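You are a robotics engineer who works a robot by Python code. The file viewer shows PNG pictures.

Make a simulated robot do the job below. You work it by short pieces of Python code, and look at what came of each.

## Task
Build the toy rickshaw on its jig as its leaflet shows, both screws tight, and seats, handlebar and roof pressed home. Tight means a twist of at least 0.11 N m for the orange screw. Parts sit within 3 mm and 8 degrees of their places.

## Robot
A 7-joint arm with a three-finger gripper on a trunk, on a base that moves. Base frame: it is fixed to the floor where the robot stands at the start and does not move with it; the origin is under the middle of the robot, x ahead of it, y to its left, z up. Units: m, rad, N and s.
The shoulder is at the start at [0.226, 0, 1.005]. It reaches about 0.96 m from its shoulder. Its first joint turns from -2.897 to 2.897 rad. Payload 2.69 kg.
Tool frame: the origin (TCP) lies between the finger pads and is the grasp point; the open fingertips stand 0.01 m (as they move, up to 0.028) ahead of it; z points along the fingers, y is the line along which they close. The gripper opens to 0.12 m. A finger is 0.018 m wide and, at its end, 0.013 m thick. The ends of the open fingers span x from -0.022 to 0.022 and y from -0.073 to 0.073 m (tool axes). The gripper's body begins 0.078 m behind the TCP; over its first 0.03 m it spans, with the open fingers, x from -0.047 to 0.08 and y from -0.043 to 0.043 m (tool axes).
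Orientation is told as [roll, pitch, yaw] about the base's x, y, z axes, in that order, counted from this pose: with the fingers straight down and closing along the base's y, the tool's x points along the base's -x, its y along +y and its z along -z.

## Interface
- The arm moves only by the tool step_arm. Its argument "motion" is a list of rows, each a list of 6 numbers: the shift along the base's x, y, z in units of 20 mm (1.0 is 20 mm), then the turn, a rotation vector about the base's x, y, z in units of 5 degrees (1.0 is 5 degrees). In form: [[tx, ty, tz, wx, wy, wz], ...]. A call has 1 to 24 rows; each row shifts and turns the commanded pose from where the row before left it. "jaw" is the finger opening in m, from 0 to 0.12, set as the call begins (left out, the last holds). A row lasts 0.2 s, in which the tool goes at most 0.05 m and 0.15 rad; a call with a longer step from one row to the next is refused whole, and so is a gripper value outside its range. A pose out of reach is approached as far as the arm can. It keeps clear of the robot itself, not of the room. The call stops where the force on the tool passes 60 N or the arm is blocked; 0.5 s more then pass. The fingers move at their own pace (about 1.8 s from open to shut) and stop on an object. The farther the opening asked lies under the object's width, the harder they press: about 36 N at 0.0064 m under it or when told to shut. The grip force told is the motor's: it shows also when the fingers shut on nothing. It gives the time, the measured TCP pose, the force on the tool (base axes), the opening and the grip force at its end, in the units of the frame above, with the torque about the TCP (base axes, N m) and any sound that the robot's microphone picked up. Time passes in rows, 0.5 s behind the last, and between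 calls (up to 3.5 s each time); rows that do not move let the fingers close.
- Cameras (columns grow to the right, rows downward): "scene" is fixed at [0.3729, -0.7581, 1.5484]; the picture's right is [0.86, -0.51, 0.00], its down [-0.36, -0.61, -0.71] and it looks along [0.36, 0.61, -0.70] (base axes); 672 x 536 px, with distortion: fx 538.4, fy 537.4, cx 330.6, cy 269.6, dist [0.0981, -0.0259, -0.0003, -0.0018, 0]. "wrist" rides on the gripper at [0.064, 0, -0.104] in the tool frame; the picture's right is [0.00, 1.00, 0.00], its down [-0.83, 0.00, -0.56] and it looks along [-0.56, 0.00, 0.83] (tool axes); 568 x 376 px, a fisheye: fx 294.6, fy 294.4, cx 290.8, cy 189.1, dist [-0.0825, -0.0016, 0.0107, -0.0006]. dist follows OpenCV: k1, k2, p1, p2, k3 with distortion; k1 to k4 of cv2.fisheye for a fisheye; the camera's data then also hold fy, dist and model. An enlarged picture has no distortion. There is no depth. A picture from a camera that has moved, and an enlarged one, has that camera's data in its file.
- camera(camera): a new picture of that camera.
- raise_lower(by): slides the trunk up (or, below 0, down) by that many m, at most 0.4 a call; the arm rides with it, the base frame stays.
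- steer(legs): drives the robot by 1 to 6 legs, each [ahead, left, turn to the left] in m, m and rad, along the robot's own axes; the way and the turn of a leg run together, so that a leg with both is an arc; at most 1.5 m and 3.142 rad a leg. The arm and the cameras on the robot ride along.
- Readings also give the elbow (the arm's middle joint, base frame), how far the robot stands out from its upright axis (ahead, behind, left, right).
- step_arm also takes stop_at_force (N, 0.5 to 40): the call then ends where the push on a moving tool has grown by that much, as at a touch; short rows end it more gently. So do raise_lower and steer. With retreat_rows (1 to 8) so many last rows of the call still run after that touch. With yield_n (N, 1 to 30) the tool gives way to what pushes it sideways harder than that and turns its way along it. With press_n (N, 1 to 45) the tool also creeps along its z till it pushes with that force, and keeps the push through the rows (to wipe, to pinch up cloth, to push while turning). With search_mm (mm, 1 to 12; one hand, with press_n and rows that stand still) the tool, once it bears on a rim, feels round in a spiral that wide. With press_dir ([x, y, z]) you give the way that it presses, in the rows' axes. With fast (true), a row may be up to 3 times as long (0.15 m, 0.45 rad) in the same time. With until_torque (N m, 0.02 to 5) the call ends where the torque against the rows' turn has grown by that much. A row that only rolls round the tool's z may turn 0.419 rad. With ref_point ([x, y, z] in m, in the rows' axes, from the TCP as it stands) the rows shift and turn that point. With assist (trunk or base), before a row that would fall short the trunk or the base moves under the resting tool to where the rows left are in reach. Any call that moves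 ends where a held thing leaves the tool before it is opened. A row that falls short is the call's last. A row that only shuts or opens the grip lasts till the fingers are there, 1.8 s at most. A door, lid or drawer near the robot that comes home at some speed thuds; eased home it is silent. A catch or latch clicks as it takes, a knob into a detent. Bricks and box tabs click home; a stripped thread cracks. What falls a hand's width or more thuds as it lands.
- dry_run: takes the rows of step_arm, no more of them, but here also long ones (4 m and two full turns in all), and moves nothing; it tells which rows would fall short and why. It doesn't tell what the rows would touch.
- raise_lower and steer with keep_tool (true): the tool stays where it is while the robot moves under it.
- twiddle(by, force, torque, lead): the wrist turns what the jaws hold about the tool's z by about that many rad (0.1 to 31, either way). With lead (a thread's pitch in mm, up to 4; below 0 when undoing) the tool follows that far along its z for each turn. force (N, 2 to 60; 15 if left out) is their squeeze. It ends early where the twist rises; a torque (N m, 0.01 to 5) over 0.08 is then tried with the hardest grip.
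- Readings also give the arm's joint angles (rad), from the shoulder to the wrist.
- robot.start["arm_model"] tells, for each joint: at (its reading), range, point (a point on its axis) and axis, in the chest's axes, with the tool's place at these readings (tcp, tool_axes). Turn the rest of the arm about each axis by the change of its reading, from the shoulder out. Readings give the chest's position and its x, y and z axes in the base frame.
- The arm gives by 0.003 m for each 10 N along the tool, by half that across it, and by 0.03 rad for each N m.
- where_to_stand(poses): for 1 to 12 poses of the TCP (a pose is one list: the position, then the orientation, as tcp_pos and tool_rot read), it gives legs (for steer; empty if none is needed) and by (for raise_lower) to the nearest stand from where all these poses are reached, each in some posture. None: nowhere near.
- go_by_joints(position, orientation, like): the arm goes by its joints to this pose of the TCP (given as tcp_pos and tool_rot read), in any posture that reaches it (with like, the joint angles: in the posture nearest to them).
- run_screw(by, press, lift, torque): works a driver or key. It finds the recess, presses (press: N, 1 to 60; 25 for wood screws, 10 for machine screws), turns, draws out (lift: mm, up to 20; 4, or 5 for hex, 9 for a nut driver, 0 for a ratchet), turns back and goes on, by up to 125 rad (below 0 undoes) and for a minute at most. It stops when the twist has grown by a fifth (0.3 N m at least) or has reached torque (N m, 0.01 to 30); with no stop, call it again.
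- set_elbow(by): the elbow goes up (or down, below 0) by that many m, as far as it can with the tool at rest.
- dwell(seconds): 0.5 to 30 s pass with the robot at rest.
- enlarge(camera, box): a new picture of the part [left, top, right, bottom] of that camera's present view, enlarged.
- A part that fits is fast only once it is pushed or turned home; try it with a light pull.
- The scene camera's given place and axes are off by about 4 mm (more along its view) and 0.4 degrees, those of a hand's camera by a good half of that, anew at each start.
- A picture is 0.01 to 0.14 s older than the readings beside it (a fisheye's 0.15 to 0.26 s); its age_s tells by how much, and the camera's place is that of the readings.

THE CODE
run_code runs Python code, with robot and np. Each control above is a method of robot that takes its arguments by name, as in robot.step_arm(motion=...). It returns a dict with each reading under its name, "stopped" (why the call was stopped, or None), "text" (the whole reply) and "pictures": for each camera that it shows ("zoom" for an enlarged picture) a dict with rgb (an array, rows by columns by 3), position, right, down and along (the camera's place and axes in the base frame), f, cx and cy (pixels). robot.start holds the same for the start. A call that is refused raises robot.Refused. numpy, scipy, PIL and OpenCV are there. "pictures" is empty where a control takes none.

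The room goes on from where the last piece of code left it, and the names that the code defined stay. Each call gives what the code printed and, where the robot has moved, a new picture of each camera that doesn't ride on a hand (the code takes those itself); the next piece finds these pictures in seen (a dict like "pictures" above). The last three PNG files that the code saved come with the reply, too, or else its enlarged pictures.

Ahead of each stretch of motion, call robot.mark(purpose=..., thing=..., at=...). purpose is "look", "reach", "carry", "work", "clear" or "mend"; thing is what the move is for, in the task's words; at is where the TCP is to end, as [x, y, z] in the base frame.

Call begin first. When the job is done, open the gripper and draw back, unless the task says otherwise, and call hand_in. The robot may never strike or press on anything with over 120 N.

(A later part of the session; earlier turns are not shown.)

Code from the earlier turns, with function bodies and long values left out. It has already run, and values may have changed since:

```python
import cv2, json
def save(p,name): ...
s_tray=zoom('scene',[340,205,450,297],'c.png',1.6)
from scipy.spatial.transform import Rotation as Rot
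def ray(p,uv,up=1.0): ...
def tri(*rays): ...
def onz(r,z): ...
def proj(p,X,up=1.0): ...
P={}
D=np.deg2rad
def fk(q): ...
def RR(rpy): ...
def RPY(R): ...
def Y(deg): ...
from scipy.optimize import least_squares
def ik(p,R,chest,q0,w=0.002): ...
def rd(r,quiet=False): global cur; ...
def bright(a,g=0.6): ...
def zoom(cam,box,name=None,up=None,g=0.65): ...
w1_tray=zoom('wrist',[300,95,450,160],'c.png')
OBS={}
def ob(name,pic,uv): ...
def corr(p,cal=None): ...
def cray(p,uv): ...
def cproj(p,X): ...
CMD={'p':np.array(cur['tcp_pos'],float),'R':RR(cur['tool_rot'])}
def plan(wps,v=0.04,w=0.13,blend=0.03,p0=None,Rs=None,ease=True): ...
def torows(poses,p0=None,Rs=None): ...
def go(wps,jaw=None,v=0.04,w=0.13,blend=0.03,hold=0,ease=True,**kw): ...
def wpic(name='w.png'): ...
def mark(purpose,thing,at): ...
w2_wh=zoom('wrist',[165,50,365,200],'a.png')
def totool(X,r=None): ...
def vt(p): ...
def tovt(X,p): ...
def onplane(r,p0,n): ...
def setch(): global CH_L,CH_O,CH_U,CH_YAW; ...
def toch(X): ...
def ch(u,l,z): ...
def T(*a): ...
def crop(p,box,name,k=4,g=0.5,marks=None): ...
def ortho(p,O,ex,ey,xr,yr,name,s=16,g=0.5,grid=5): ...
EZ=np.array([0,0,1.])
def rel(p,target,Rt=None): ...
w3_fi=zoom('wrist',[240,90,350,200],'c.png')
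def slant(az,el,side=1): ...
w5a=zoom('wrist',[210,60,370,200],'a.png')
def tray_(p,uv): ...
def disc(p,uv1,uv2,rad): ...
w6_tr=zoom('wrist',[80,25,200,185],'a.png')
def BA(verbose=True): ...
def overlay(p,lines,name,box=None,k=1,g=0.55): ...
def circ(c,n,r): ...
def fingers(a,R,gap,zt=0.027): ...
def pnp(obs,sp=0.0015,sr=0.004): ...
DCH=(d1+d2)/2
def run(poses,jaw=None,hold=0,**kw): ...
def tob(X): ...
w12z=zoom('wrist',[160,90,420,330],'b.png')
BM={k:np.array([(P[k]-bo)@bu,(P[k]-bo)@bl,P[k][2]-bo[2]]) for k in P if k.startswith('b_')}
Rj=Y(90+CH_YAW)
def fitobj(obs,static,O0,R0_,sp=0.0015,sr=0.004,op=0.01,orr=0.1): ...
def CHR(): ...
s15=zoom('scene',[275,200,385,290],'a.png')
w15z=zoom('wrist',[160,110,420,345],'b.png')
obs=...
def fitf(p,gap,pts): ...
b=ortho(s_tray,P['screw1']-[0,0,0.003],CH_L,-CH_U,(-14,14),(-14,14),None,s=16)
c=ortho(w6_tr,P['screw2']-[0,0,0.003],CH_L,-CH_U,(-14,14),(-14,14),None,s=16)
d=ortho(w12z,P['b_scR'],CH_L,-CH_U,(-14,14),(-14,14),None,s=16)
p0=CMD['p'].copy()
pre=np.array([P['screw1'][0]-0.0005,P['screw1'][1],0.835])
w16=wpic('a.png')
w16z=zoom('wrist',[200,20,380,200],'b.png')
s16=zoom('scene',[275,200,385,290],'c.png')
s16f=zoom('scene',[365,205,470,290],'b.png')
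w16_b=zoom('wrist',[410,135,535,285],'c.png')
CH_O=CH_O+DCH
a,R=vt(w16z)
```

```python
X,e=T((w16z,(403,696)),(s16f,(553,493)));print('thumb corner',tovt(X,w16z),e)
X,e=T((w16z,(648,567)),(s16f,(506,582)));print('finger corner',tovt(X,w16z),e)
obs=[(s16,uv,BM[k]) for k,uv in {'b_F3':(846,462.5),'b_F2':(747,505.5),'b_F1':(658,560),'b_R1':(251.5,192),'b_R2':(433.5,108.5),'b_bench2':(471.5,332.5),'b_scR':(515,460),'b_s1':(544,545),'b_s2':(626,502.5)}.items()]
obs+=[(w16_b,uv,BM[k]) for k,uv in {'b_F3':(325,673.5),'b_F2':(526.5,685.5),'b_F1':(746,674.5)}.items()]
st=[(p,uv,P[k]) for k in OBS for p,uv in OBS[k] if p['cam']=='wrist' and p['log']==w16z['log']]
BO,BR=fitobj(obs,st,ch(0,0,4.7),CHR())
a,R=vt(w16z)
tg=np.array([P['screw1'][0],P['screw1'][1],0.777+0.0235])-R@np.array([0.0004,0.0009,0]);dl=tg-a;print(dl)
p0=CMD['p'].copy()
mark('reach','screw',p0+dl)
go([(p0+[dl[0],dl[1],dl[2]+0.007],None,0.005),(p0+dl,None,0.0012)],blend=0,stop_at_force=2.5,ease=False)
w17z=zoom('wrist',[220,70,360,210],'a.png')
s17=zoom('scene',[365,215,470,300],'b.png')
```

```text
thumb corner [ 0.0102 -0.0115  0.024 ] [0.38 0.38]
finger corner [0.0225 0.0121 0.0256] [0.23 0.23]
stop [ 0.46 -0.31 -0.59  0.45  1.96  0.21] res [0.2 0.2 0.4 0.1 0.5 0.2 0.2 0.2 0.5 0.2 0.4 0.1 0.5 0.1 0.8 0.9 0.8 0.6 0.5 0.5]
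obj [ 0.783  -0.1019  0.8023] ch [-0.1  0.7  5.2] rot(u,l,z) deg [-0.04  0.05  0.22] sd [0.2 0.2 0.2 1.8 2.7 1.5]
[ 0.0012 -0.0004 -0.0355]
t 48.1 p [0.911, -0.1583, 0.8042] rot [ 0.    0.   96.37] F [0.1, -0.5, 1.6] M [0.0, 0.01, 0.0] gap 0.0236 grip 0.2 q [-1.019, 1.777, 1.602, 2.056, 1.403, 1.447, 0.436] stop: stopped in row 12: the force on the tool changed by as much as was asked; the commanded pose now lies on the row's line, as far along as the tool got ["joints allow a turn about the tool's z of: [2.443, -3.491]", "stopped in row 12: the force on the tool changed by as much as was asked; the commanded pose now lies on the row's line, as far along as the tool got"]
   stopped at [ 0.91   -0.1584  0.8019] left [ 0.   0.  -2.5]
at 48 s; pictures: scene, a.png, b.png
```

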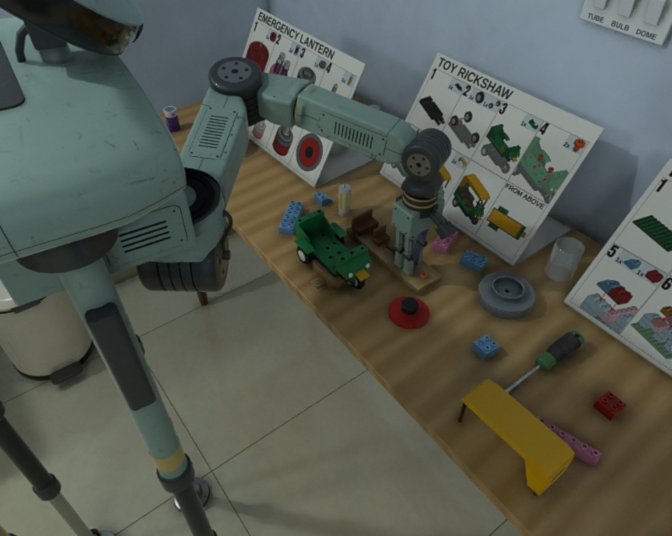

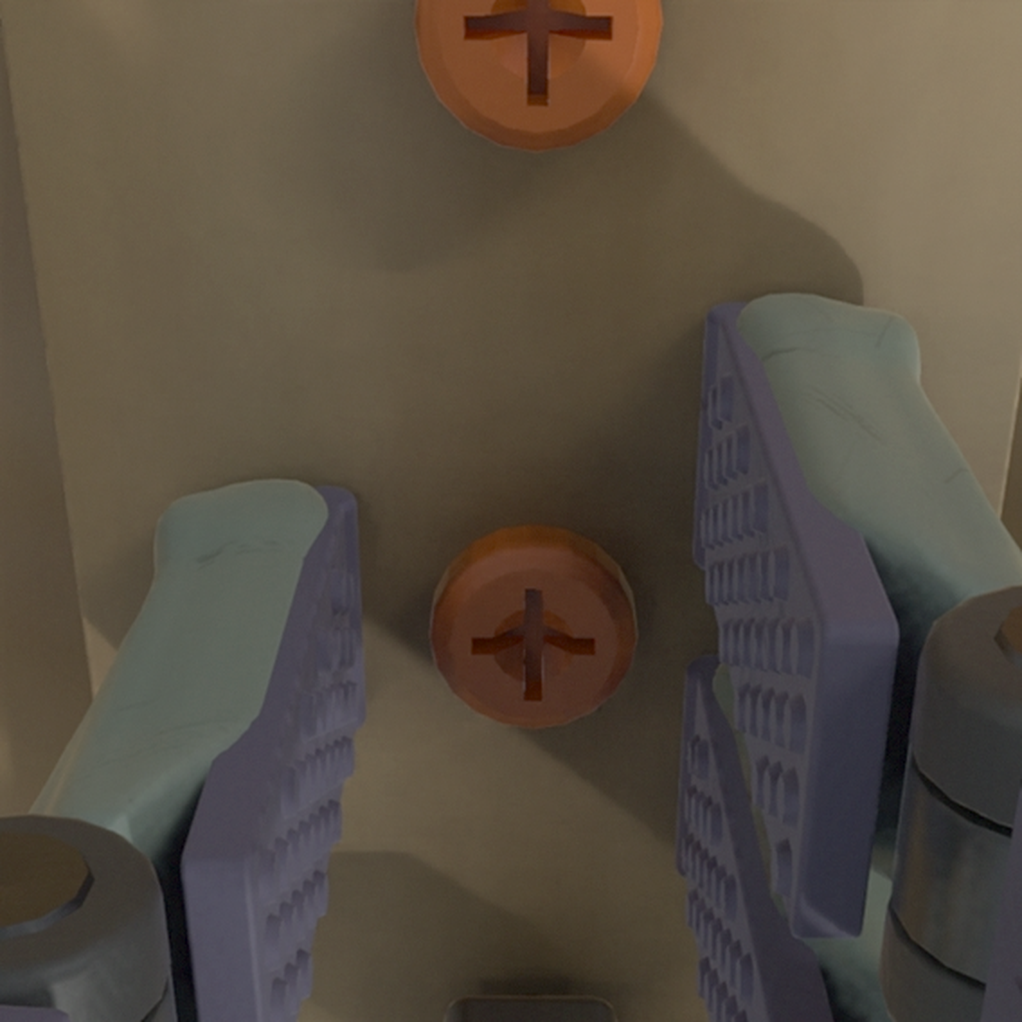

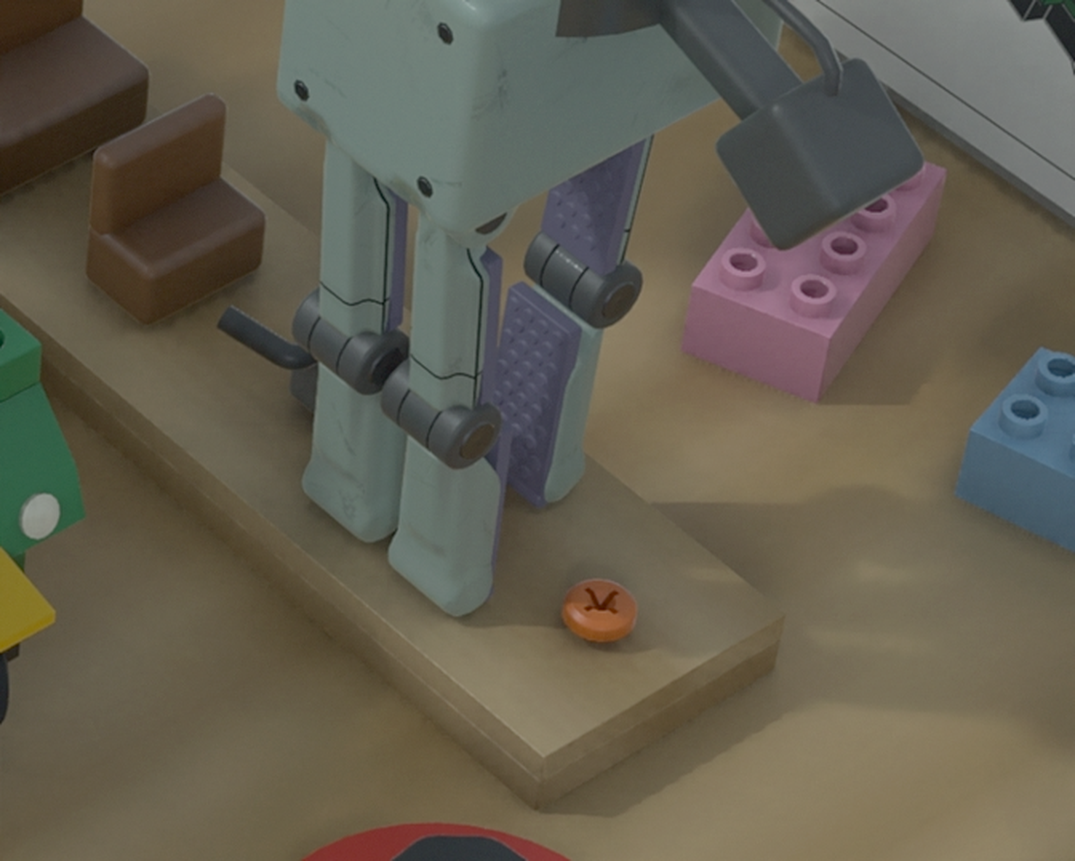

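```python
a,R=pnp([(w17z,(538,27),P['screw2']),(w17z,(533.5,646),P['screw1'])],sp=0.0015,sr=0.002);print(tovt(P['screw1'],w17z))
go([(CMD['p']+[0,0,0.0005],None)],jaw=0.014)
w18a=zoom('wrist',[220,70,360,210],'a.png')
go([(CMD['p'],None)],jaw=0.0105,hold=1)
w18=zoom('wrist',[220,70,360,210],'b.png')
```

```text
pnp [ 0.27  0.11 -1.22 -0.15 -0.08 -0.11] res [0.1 0.2] tool [ 0.9102 -0.1573  0.8032] [ 0.07  0.13 96.34] vt-cmd [0.2 1.1 1.3]
[0.0005 0.001  0.0188]
t 48.7 p [0.9114, -0.1585, 0.8042] rot [ 0.    0.   96.37] F [-0.1, -0.6, 0.3] M [0.01, -0.02, 0.03] gap 0.0147 grip 0.2 q [-1.018, 1.777, 1.602, 2.054, 1.403, 1.447, 0.436] stop: None ["joints allow a turn about the tool's z of: [2.443, -3.491]"]
   meas-cmd mm [ 1.4 -0.1  1.8] deg [0.   0.   0.09]
t 49.5 p [0.9096, -0.1573, 0.8059] rot [ 0.    0.   96.37] F [-0.7, -0.7, 0.4] M [0.0, -0.02, -0.01] gap 0.0136 grip 11.0 q [-1.018, 1.778, 1.6, 2.054, 1.4, 1.449, 0.436] stop: None ['mean force: [0.06, -0.21, 0.64]', "joints allow a turn about the tool's z of: [2.443, -3.491]"]
   meas-cmd mm [-0.4  1.1  3.5] deg [0.   0.   0.09]
at 50 s; pictures: scene, a.png, b.png
```

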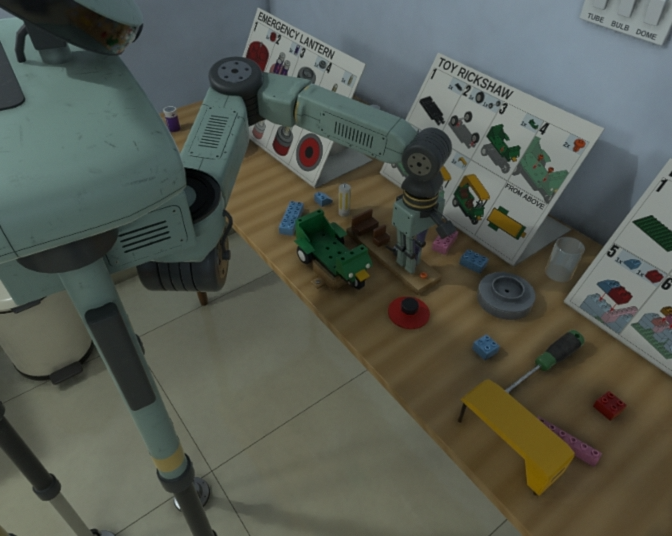

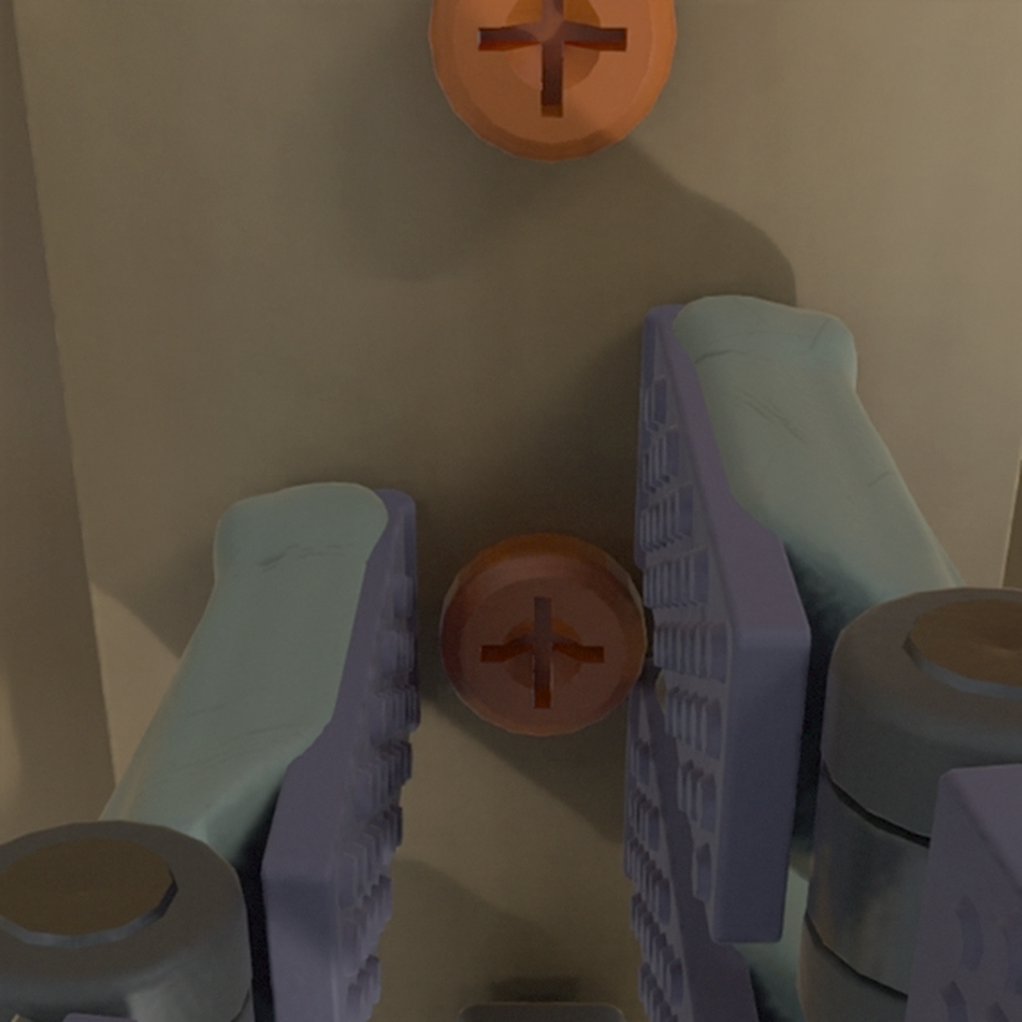

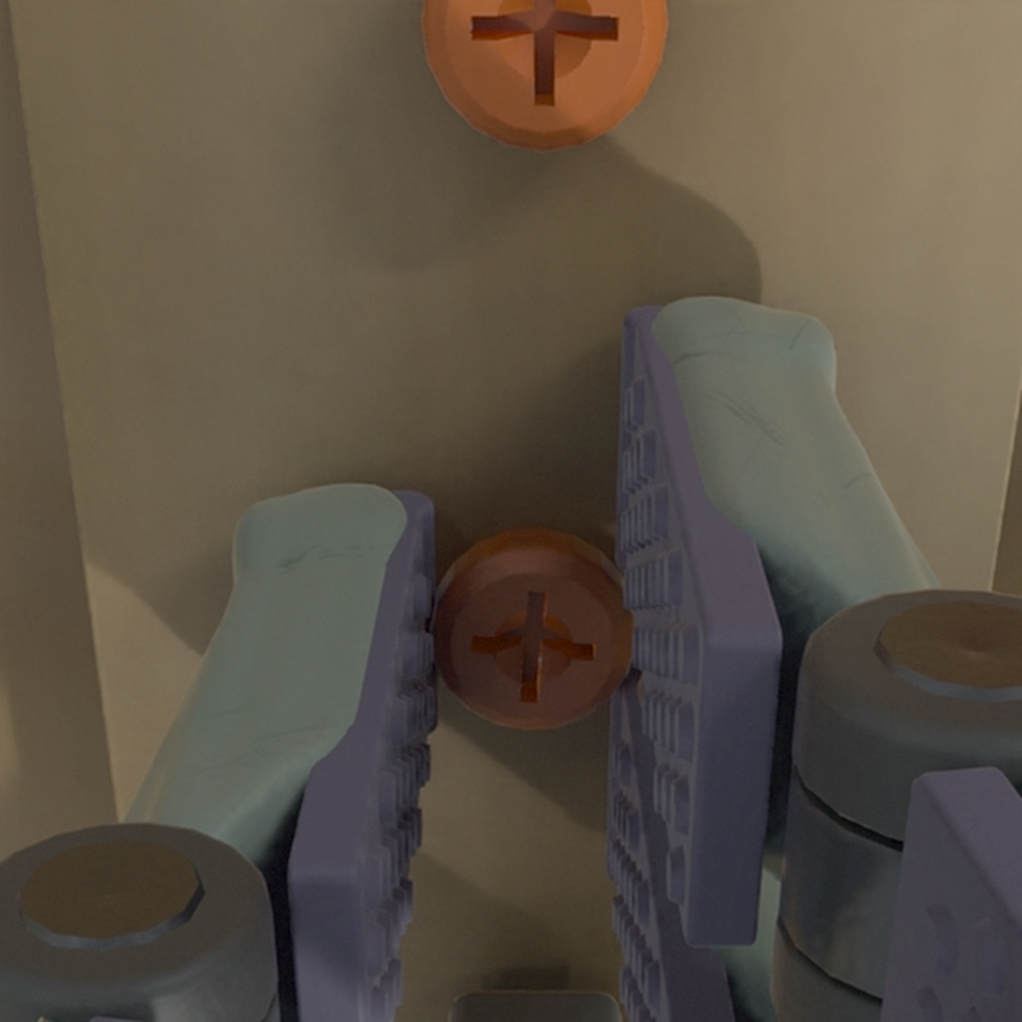

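```python
def bp(u,l,z): return BO+BR@np.array([u,l,z])/1000
def tobd(X): return np.round((np.array(X)-BO)@BR*1000,1)
p0=CMD['p'].copy()
hov=bp(-51,0,27)-Rj@np.array([0.0005,0.001,0.019])+[0,-0.0007,-0.0007]
mark('carry','screw',hov-[0,0,0.012])
go([(p0+[0,0,0.022],None,0.008),(p0+[-0.004,0.004,0.068],None,0.025),(hov+[0.04,-0.012,0.042],None),(hov+[0,0,0.022],None,0.02),(hov,None,0.012)],v=0.03,blend=0.02,hold=2)
w19=wpic('a.png')
w19z=zoom('wrist',[200,30,380,210],'b.png')
s19=zoom('scene',[275,200,385,290],'c.png')
```

```text
t 53.0 p [0.7775, -0.0492, 0.8486] rot [ 0.    0.   96.37] F [-0.1, -0.2, 0.1] M [0.02, 0.01, 0.02] gap 0.0136 grip 9.8 q [-1.566, 1.772, 1.382, 2.403, 1.299, 1.545, 0.606] stop: None ['mean force: [-0.18, 0.29, -0.41]', "joints allow a turn about the tool's z of: [2.443, -1.396]"]
   meas-cmd mm [-0.6  2.1  0.9] deg [0.   0.   0.09]
at 53 s; pictures: scene, a.png, b.png, c.png
```

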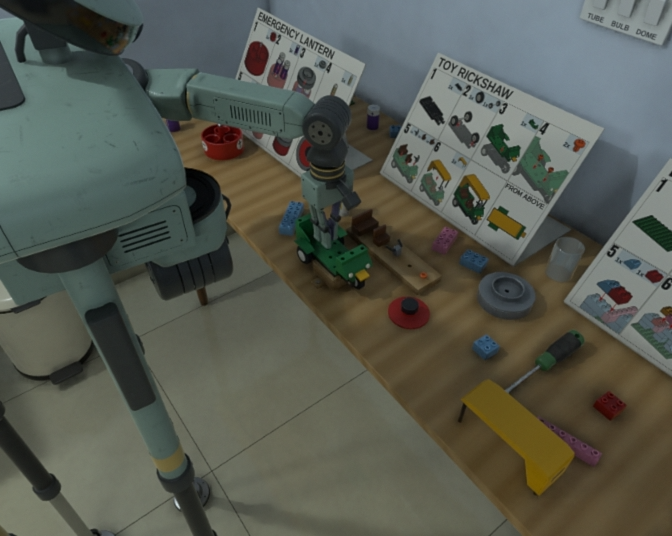

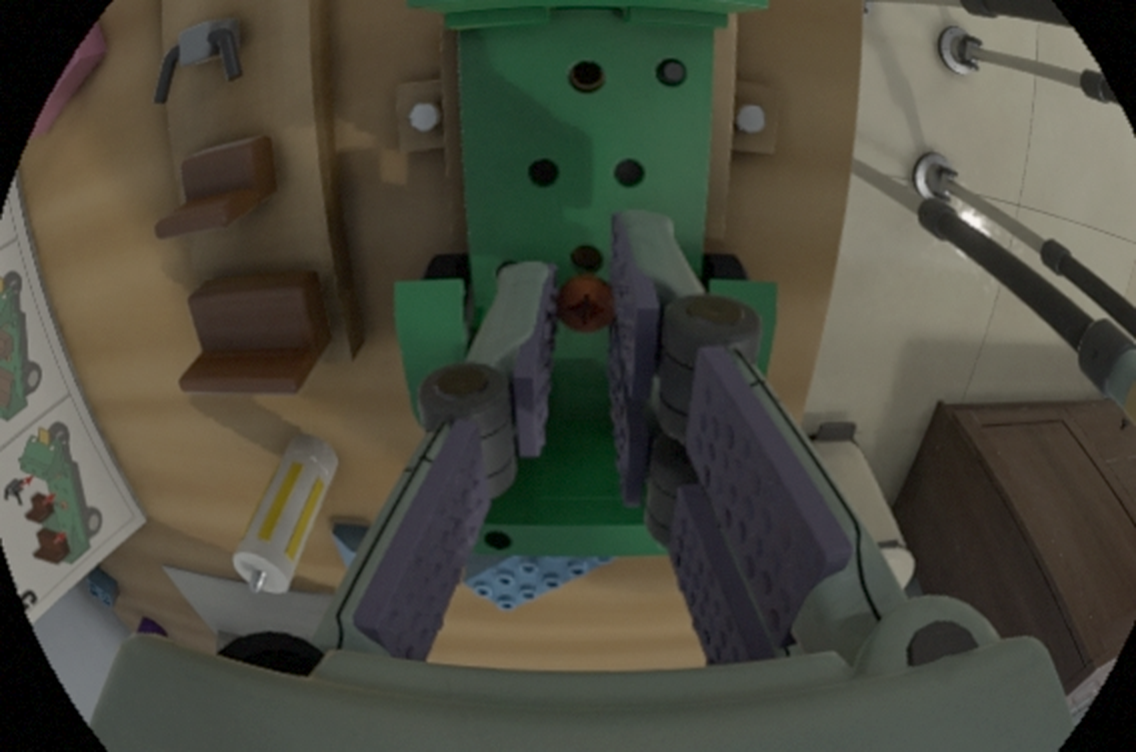

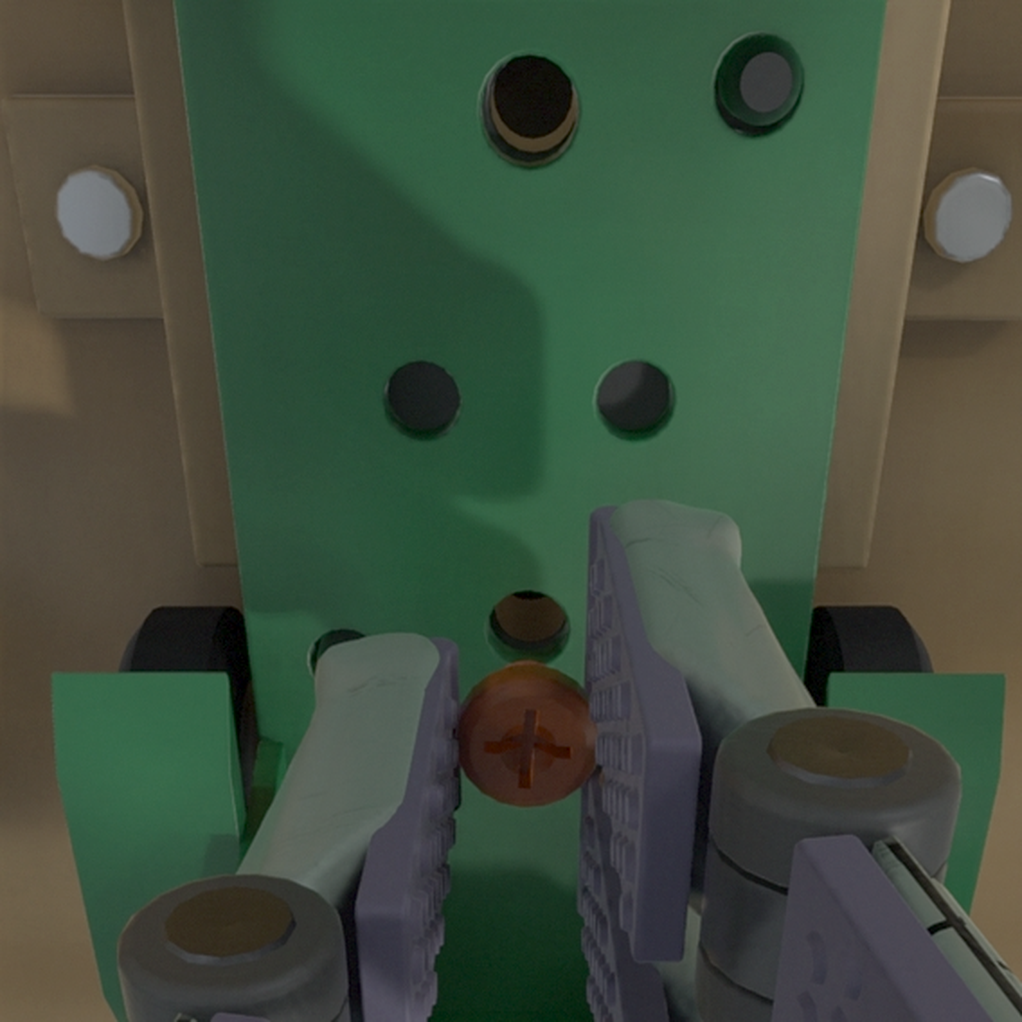

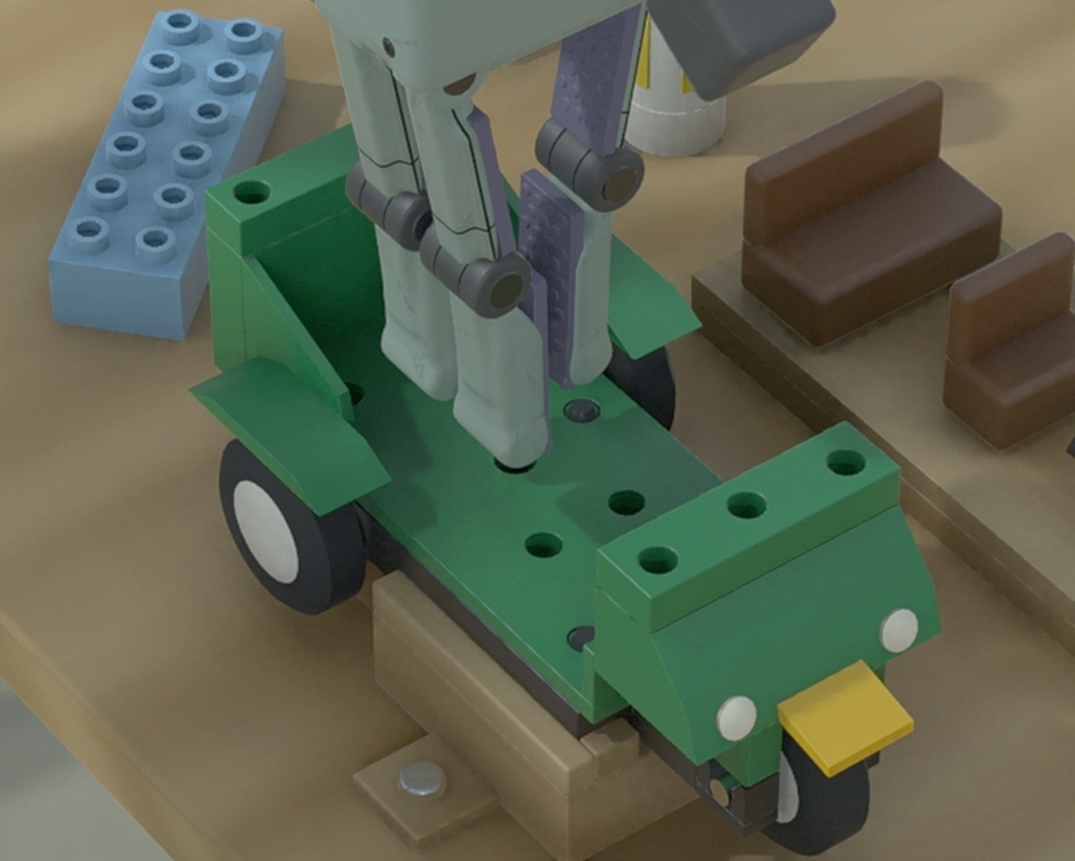

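```python
w19y=zoom('wrist',[245,100,340,195],'a.png',g=0.5)
w19t=zoom('wrist',[215,0,375,75],'b.png')
a,R=pnp([(w19z,(529,110),bp(0,0,0)),(w19z,(759,85),bp(2,-21,0)),(w19z,(423,400),bp(-26,11,0)),(w19z,(635.5,399.5),bp(-26,-11,0)),(w19z,(529,627),bp(-51,0,0)),(w19,(497.5,540),bp(-113.2,24,45)),(w19z,(96,215),P['bolt2']),(w19z,(973,217),P['bolt'])])
X=onplane(cray(w19z,(527.5,750.5)),a+R[:,2]*0.019,R[:,2]);print(tovt(X,w19z),tobd(X))
pts=[onplane(cray(w19z,uv),a+R[:,2]*0.019,R[:,2]) for uv in [(485,747.5),(570,753),(531,710),(524.5,787)]]
print(np.linalg.norm(pts[0]-pts[1]),np.linalg.norm(pts[2]-pts[3]))
lf=zoom('scene',[505,120,610,205],'c.png')
```

```text
pnp [-0.13  0.28 -0.5   2.6  -0.85  0.96] res [0.9 1.  0.4 0.3 1.5 1.6 1.7 1.1] tool [ 0.778  -0.0495  0.8486] [-0.06  0.01 96.26] vt-cmd [-0.1  1.8  0.9]
[0.0002 0.001  0.019 ] [-52.5   0.1  27.2]
0.00831958231724005 0.008410192021683124
at 53 s; pictures: a.png, b.png, c.png
```

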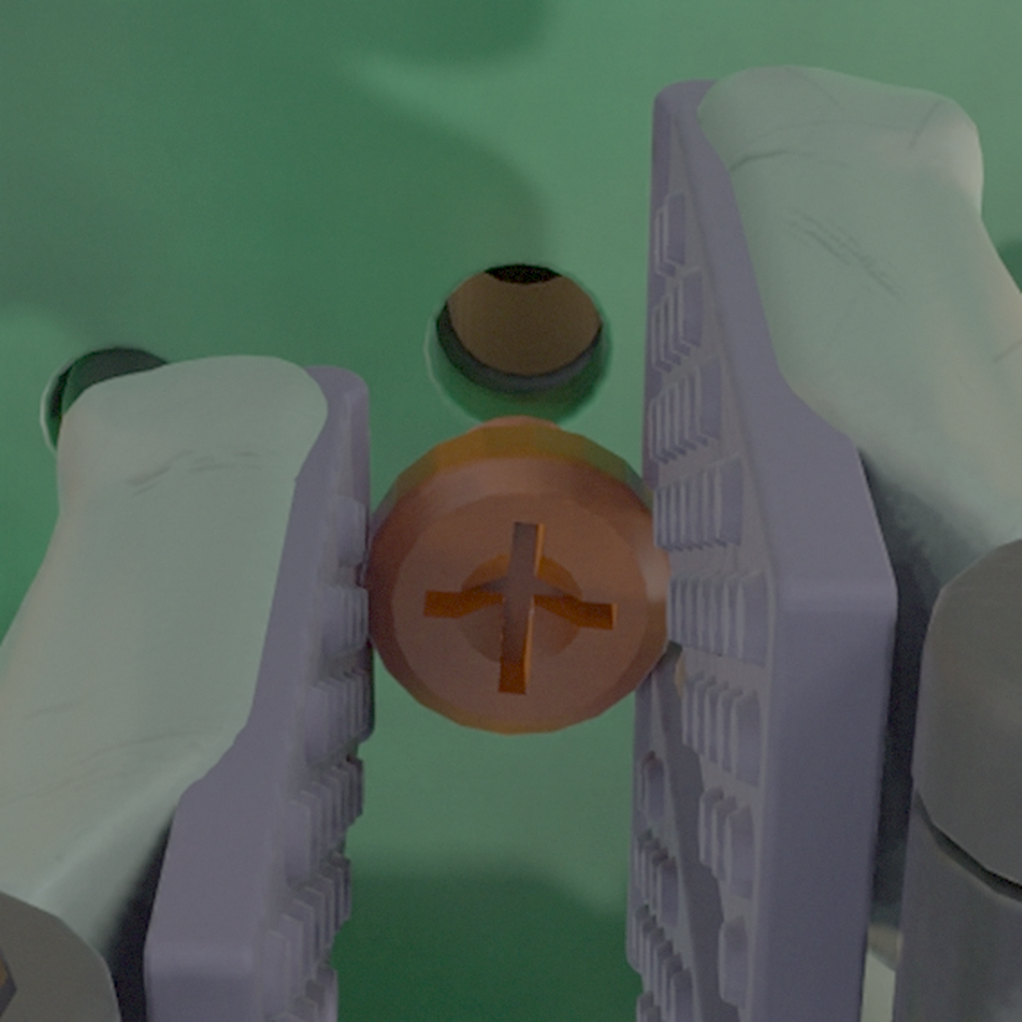

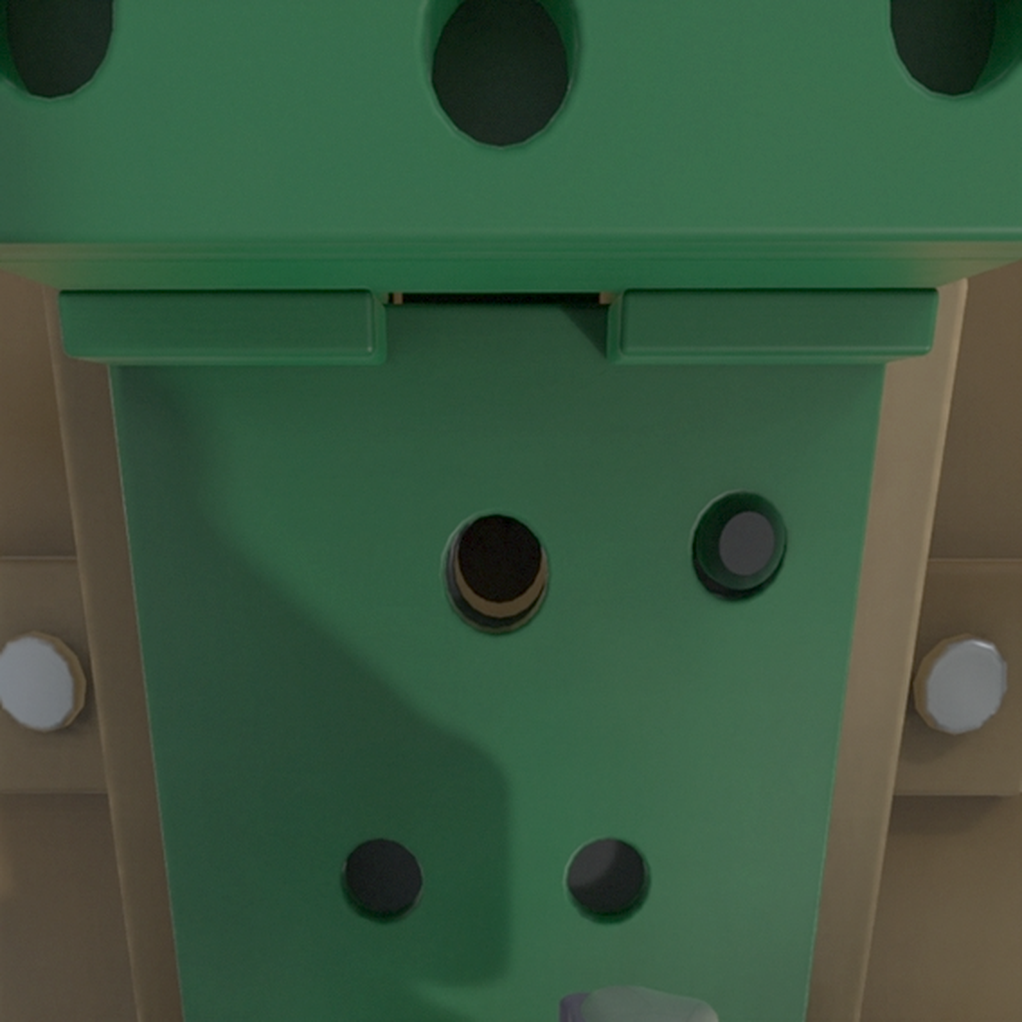

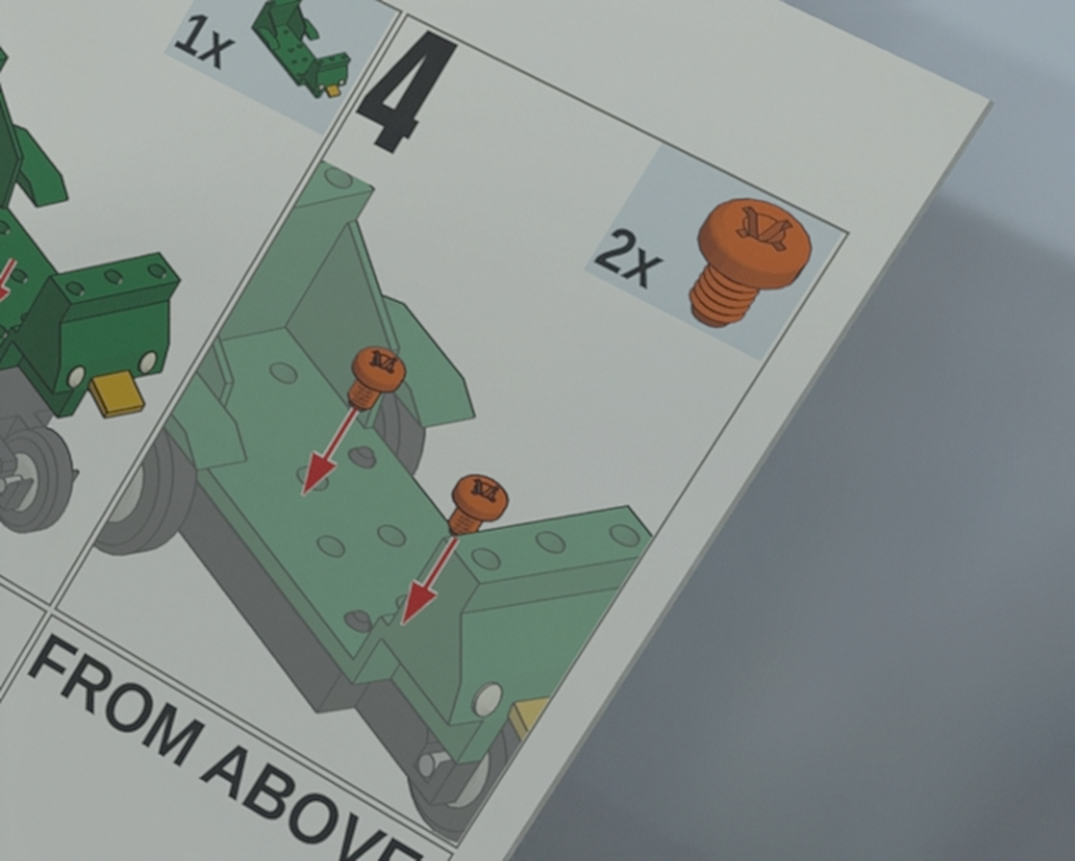

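```python
dl=bp(-51,-0.1,18)-X;p0=CMD['p'].copy()
mark('carry','screw',p0+dl-[0,0,0.007])
go([(p0+dl,None)],v=0.004,hold=1,stop_at_force=2.5,ease=False)
w20z=zoom('wrist',[200,30,380,210],'a.png')
def refine(p,X,rad,n=EZ,dr=0.0012,it=3,sign=1):
    "centre of a dark round hole near X on its plane (edge fit); returns pixel"
    q=corr(p);g=cv2.GaussianBlur(p['rgb'].astype(np.float32),(0,0),0.7);g=g[...,1]
    e=np.cross(n,[0.3,0.9,0.1]);e/=np.linalg.norm(e);f=np.cross(n,e);X=np.array(X,float)
    t=np.linspace(0,2*np.pi,72,endpoint=False);dirs=np.cos(t)[:,None]*e+np.sin(t)[:,None]*f
    best=None
    for dx in np.arange(-dr,dr+1e-9,0.0001):
        for dy in np.arange(-dr,dr+1e-9,0.0001):
            c=X+dx*e+dy*f;uv=proj(q,np.vstack([c+dirs*(rad+0.0002),c+dirs*(rad-0.0002)])).astype(np.float32)
            v=cv2.remap(g,uv[None,:,0],uv[None,:,1],cv2.INTER_LINEAR)[0];s=np.sqrt(np.abs(v[:72]-v[72:])).sum()
            if best is None or s>best[0]: best=(s,c)
    return cproj(p,best[1])[0]
def track(pref,p,X,half=0.007,n=EZ,search=0.003,s=10):
    "find in p the patch round X seen in pref; returns pixel in p and score"
    e=np.cross([0,1,0],n);e/=np.linalg.norm(e);f=np.cross(n,e)
    def patch(pp,h):
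        k=int(round(h*1000*s));xs=np.arange(-k,k+1)/s/1000;A,B=np.meshgrid(xs,xs)
        uv=proj(corr(pp),X+A.reshape(-1,1)*e+B.reshape(-1,1)*f).astype(np.float32).reshape(A.shape+(2,))
        im=np.log(cv2.remap(pp['rgb'].astype(np.float32),uv[...,0],uv[...,1],cv2.INTER_LINEAR)+8)
        return cv2.GaussianBlur(im,(0,0),1.5)-cv2.GaussianBlur(im,(0,0),8)
    t=patch(pref,half);im=patch(p,half+search);m=cv2.matchTemplate(im,t,cv2.TM_CCOEFF_NORMED);_,sc,_,loc=cv2.minMaxLoc(m);k=(m.shape[0]-1)/2
    return cproj(p,X+(loc[0]-k)/s/1000*e+(loc[1]-k)/s/1000*f)[0],sc
def autopnp(pref,p,Xs,**kw):
    obs=[]
    for X in Xs:
        uv,sc=track(pref,p,X,half=0.006);print(np.round(uv,1),round(sc,2),end='; ')
        if sc>0.55: obs.append((p,uv,X))
    print();return pnp(obs,**kw)
FL=[bp(0,0,0),bp(2,-21,0),bp(-26,11,0),bp(-26,-11,0),P['bolt2'],P['bolt']]
a,R=autopnp(w19z,w20z,FL)
X=onplane(cray(w20z,(527.5,750.5)),a+R[:,2]*0.019,R[:,2]);print(tobd(X))
```

```text
t 54.0 p [0.7792, -0.0511, 0.8397] rot [ 0.06  0.06 96.37] F [0.0, 0.3, 0.1] M [0.0, 0.0, -0.03] gap 0.0132 grip 9.8 q [-1.555, 1.765, 1.41, 2.409, 1.323, 1.531, 0.593] stop: None ["joints allow a turn about the tool's z of: [2.443, -1.571]"]
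   meas-cmd mm [1.1 1.7 1.3] deg [-0.06  0.05  0.09]
[528.4 144.1] 0.92; [767.9 119.3] 0.98; [416.6 443.4] 0.94; [638.9 443.7] 0.92; [ 80.3 245.6] 0.93; [970.4 276.1] 0.52; 
pnp [-0.87  0.93  0.84 -0.45  0.06 -1.2 ] res [0.8 0.5 0.2 0.2 0.4] tool [ 0.7781 -0.0516  0.8401] [-0.    0.03 96.31] vt-cmd [0.  1.2 1.7]
[-50.3  -0.1  18.7]
at 54 s; pictures: scene, a.png
```

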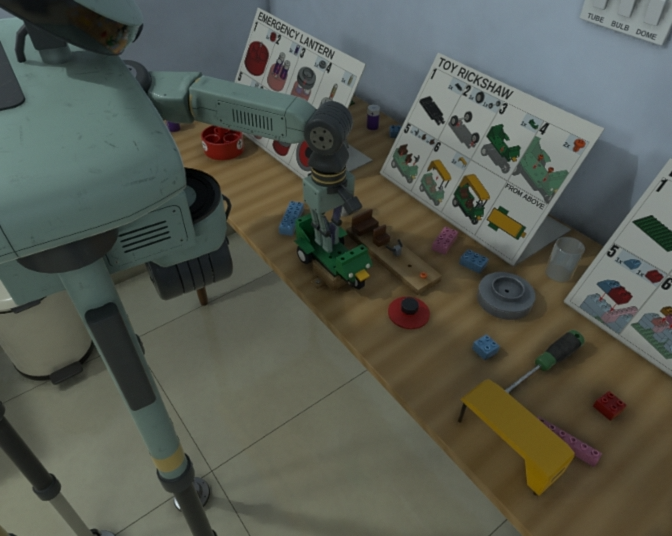

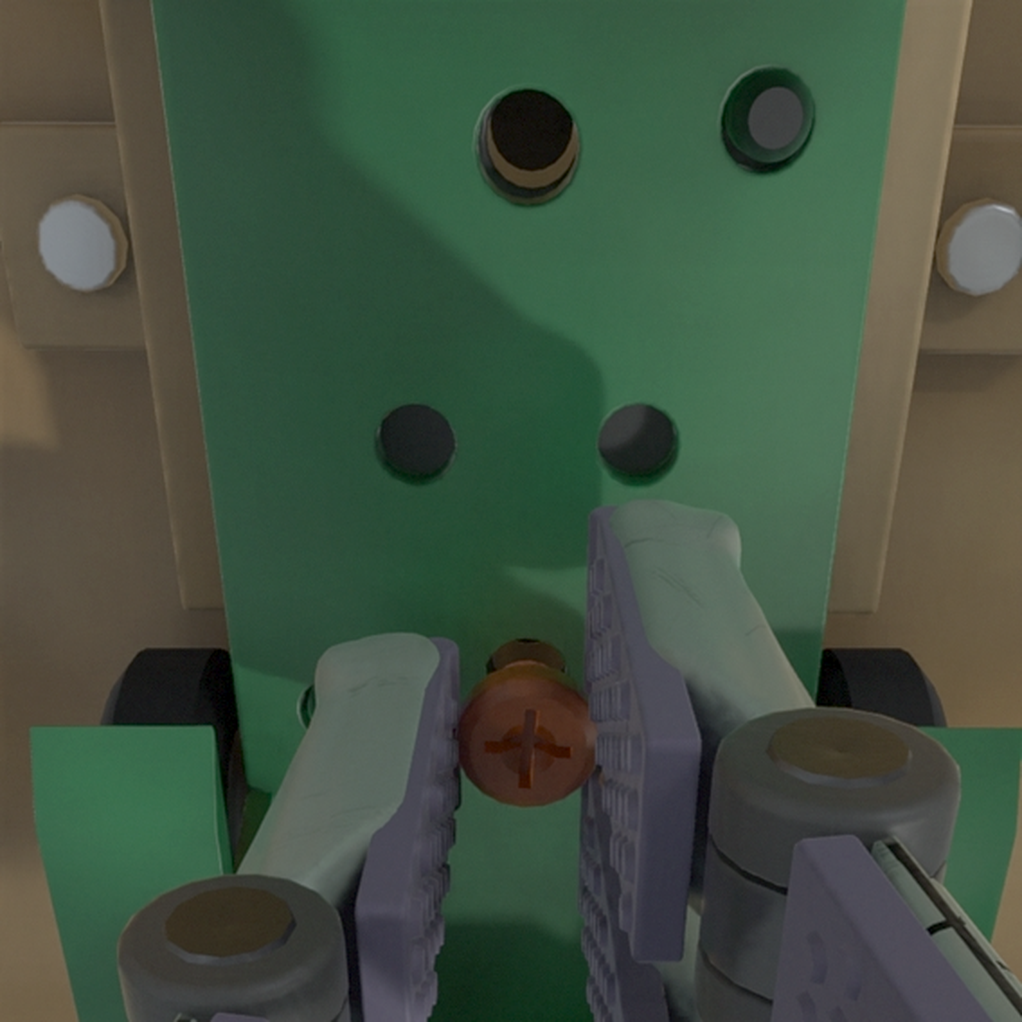

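```python
dl=bp(-50.8,-0.1,8)-X;p0=CMD['p'].copy()
go([(p0+[dl[0],dl[1],-0.0015],None),(p0+dl,None)],v=0.0015,blend=0,stop_at_force=2.2,ease=False)
w21z=zoom('wrist',[200,30,380,210],'a.png')
a,R=autopnp(w19z,w21z,FL[:5])
X=onplane(cray(w21z,(527.5,750.5)),a+R[:,2]*0.019,R[:,2]);print(tobd(X))
w21y=zoom('wrist',[245,100,340,195],'b.png',g=0.5)
```

```text
t 56.3 p [0.7779, -0.0522, 0.8315] rot [ 0.11  0.06 96.37] F [-0.1, 0.8, 0.3] M [0.01, -0.01, 0.03] gap 0.0132 grip 10.1 q [-1.555, 1.756, 1.435, 2.417, 1.347, 1.52, 0.59] stop: stopped in row 8: the force on the tool changed by as much as was asked; the commanded pose now lies on the row's line, as far along as the tool got ["joints allow a turn about the tool's z of: [2.443, -1.92]", "stopped in row 8: the force on the tool changed by as much as was asked; the commanded pose now lies on the row's line, as far along as the tool got"]
   stopped at [ 0.778  -0.0523  0.8302] left [ 0.   0.  -2.5]
[530.5 153.4] 0.9; [788.3 130.4] 0.97; [410.3 471.6] 0.92; [647.1 471.3] 0.47; [ 59.  262.7] 0.58; 
pnp [ 0.02  1.63  0.28 -4.94 -1.63 -1.15] res [2.7 2.  1.4 2. ] tool [ 0.7782 -0.0514  0.83  ] [-0.17  0.38 96.36] vt-cmd [ 0.1  0.9 -0.2]
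[-50.4   0.    8.6]
at 56 s; pictures: scene, a.png, b.png
```

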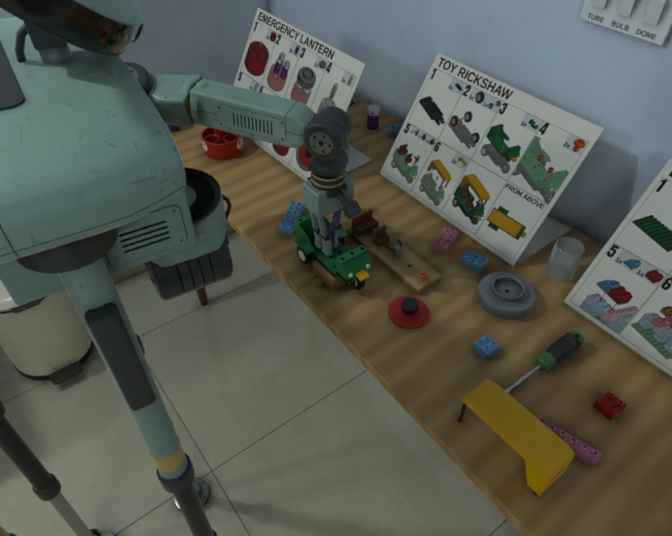

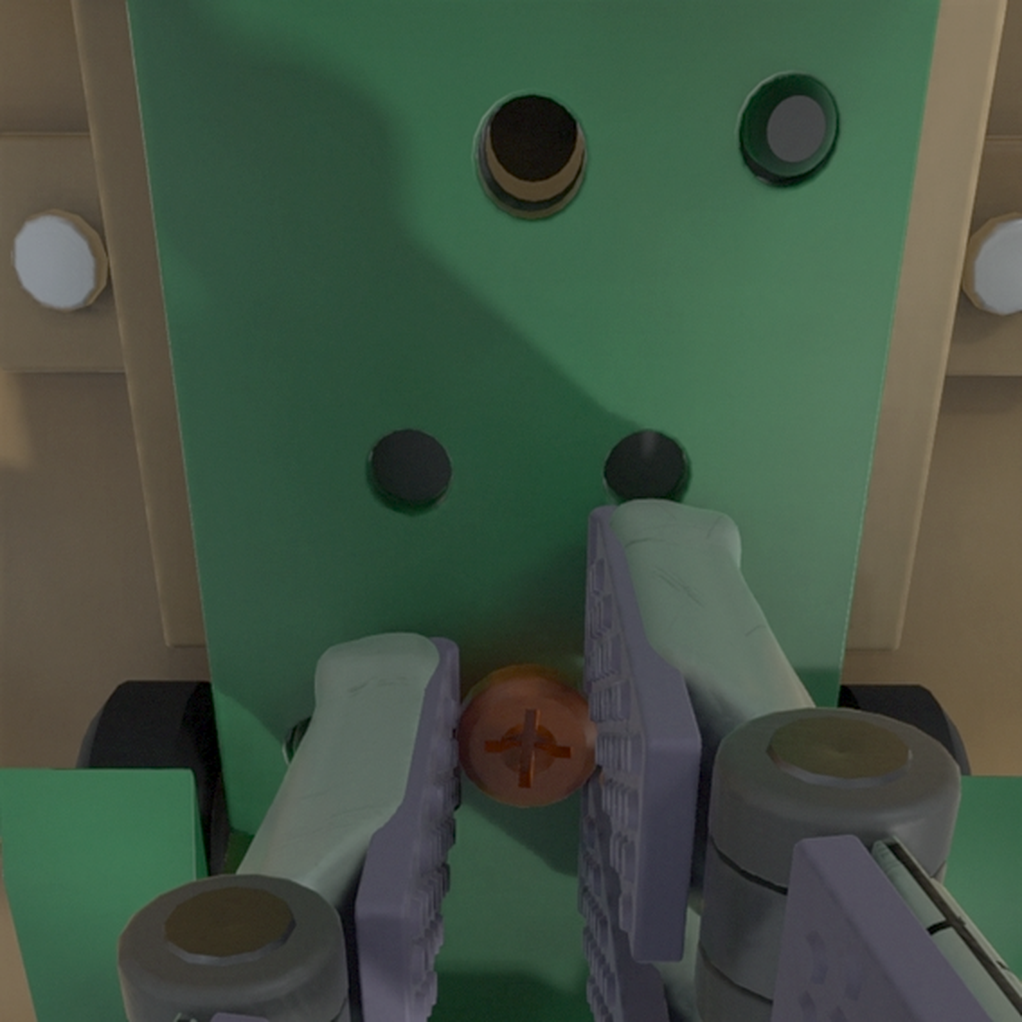

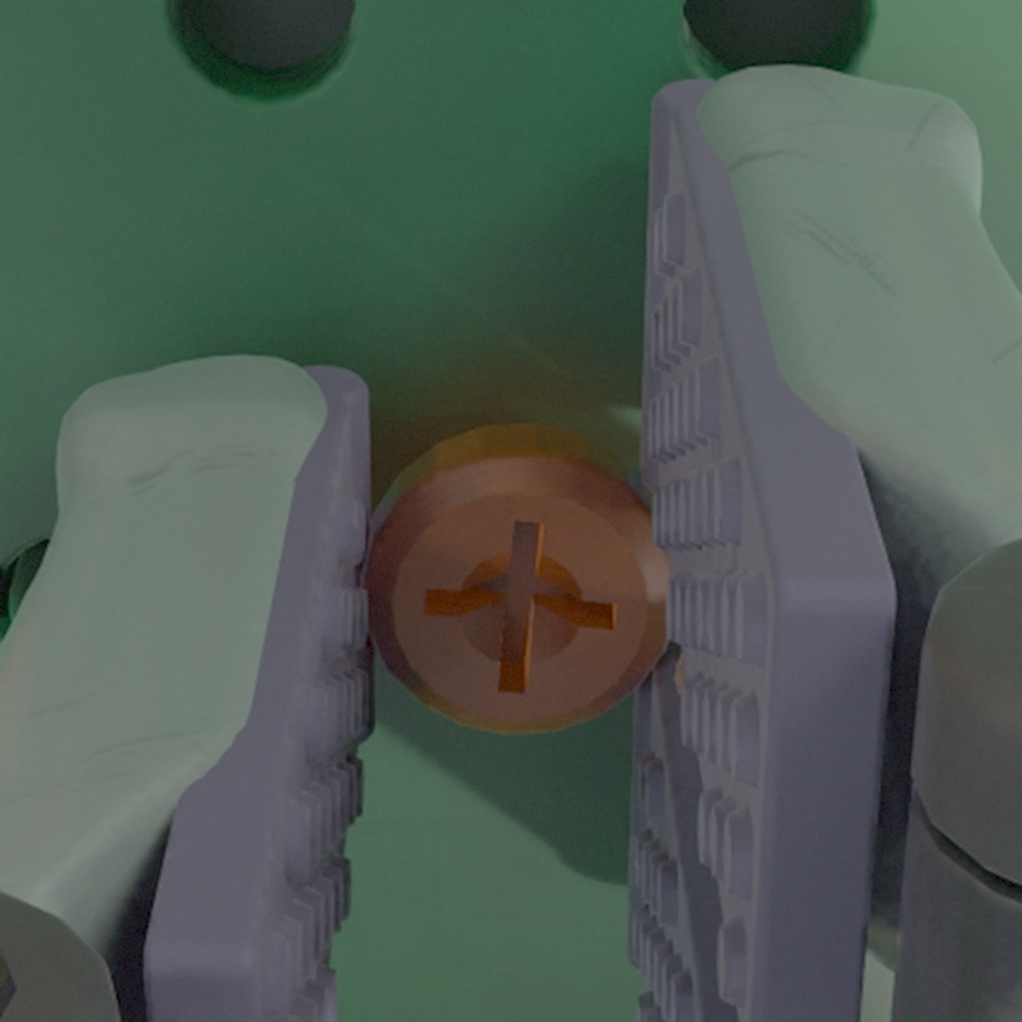

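```python
p0=CMD['p'].copy();R_=CMD['R'].copy()
mark('work','screw',p0)
off=np.array([0,0.0006,0])
ps=[]
for ang in [8,20,35,50,65,77,85]:
    Rk=Rot.from_rotvec(-EZ*D(ang)).as_matrix()@R_;ps.append((p0+R_@off-Rk@off,Rk))
run(ps,press_n=2.5,hold=1)
w22z=zoom('wrist',[200,30,380,210],'a.png')
s22=zoom('scene',[275,200,385,290],'b.png')
```

```text
t 58.1 p [0.7773, -0.0522, 0.8314] rot [ 0.11  0.17 11.46] F [-3.2, 1.8, 1.8] M [0.04, 0.06, 0.03] gap 0.013 grip 9.4 q [-1.534, 1.634, 1.393, 2.419, 1.395, 1.644, 2.042] stop: None ["joints allow a turn about the tool's z of: [0.873, -3.316]"]
   meas-cmd mm [-0.3  0.7  1.2] deg [0.08 0.19 0.18]
at 58 s; pictures: scene, a.png, b.png
```

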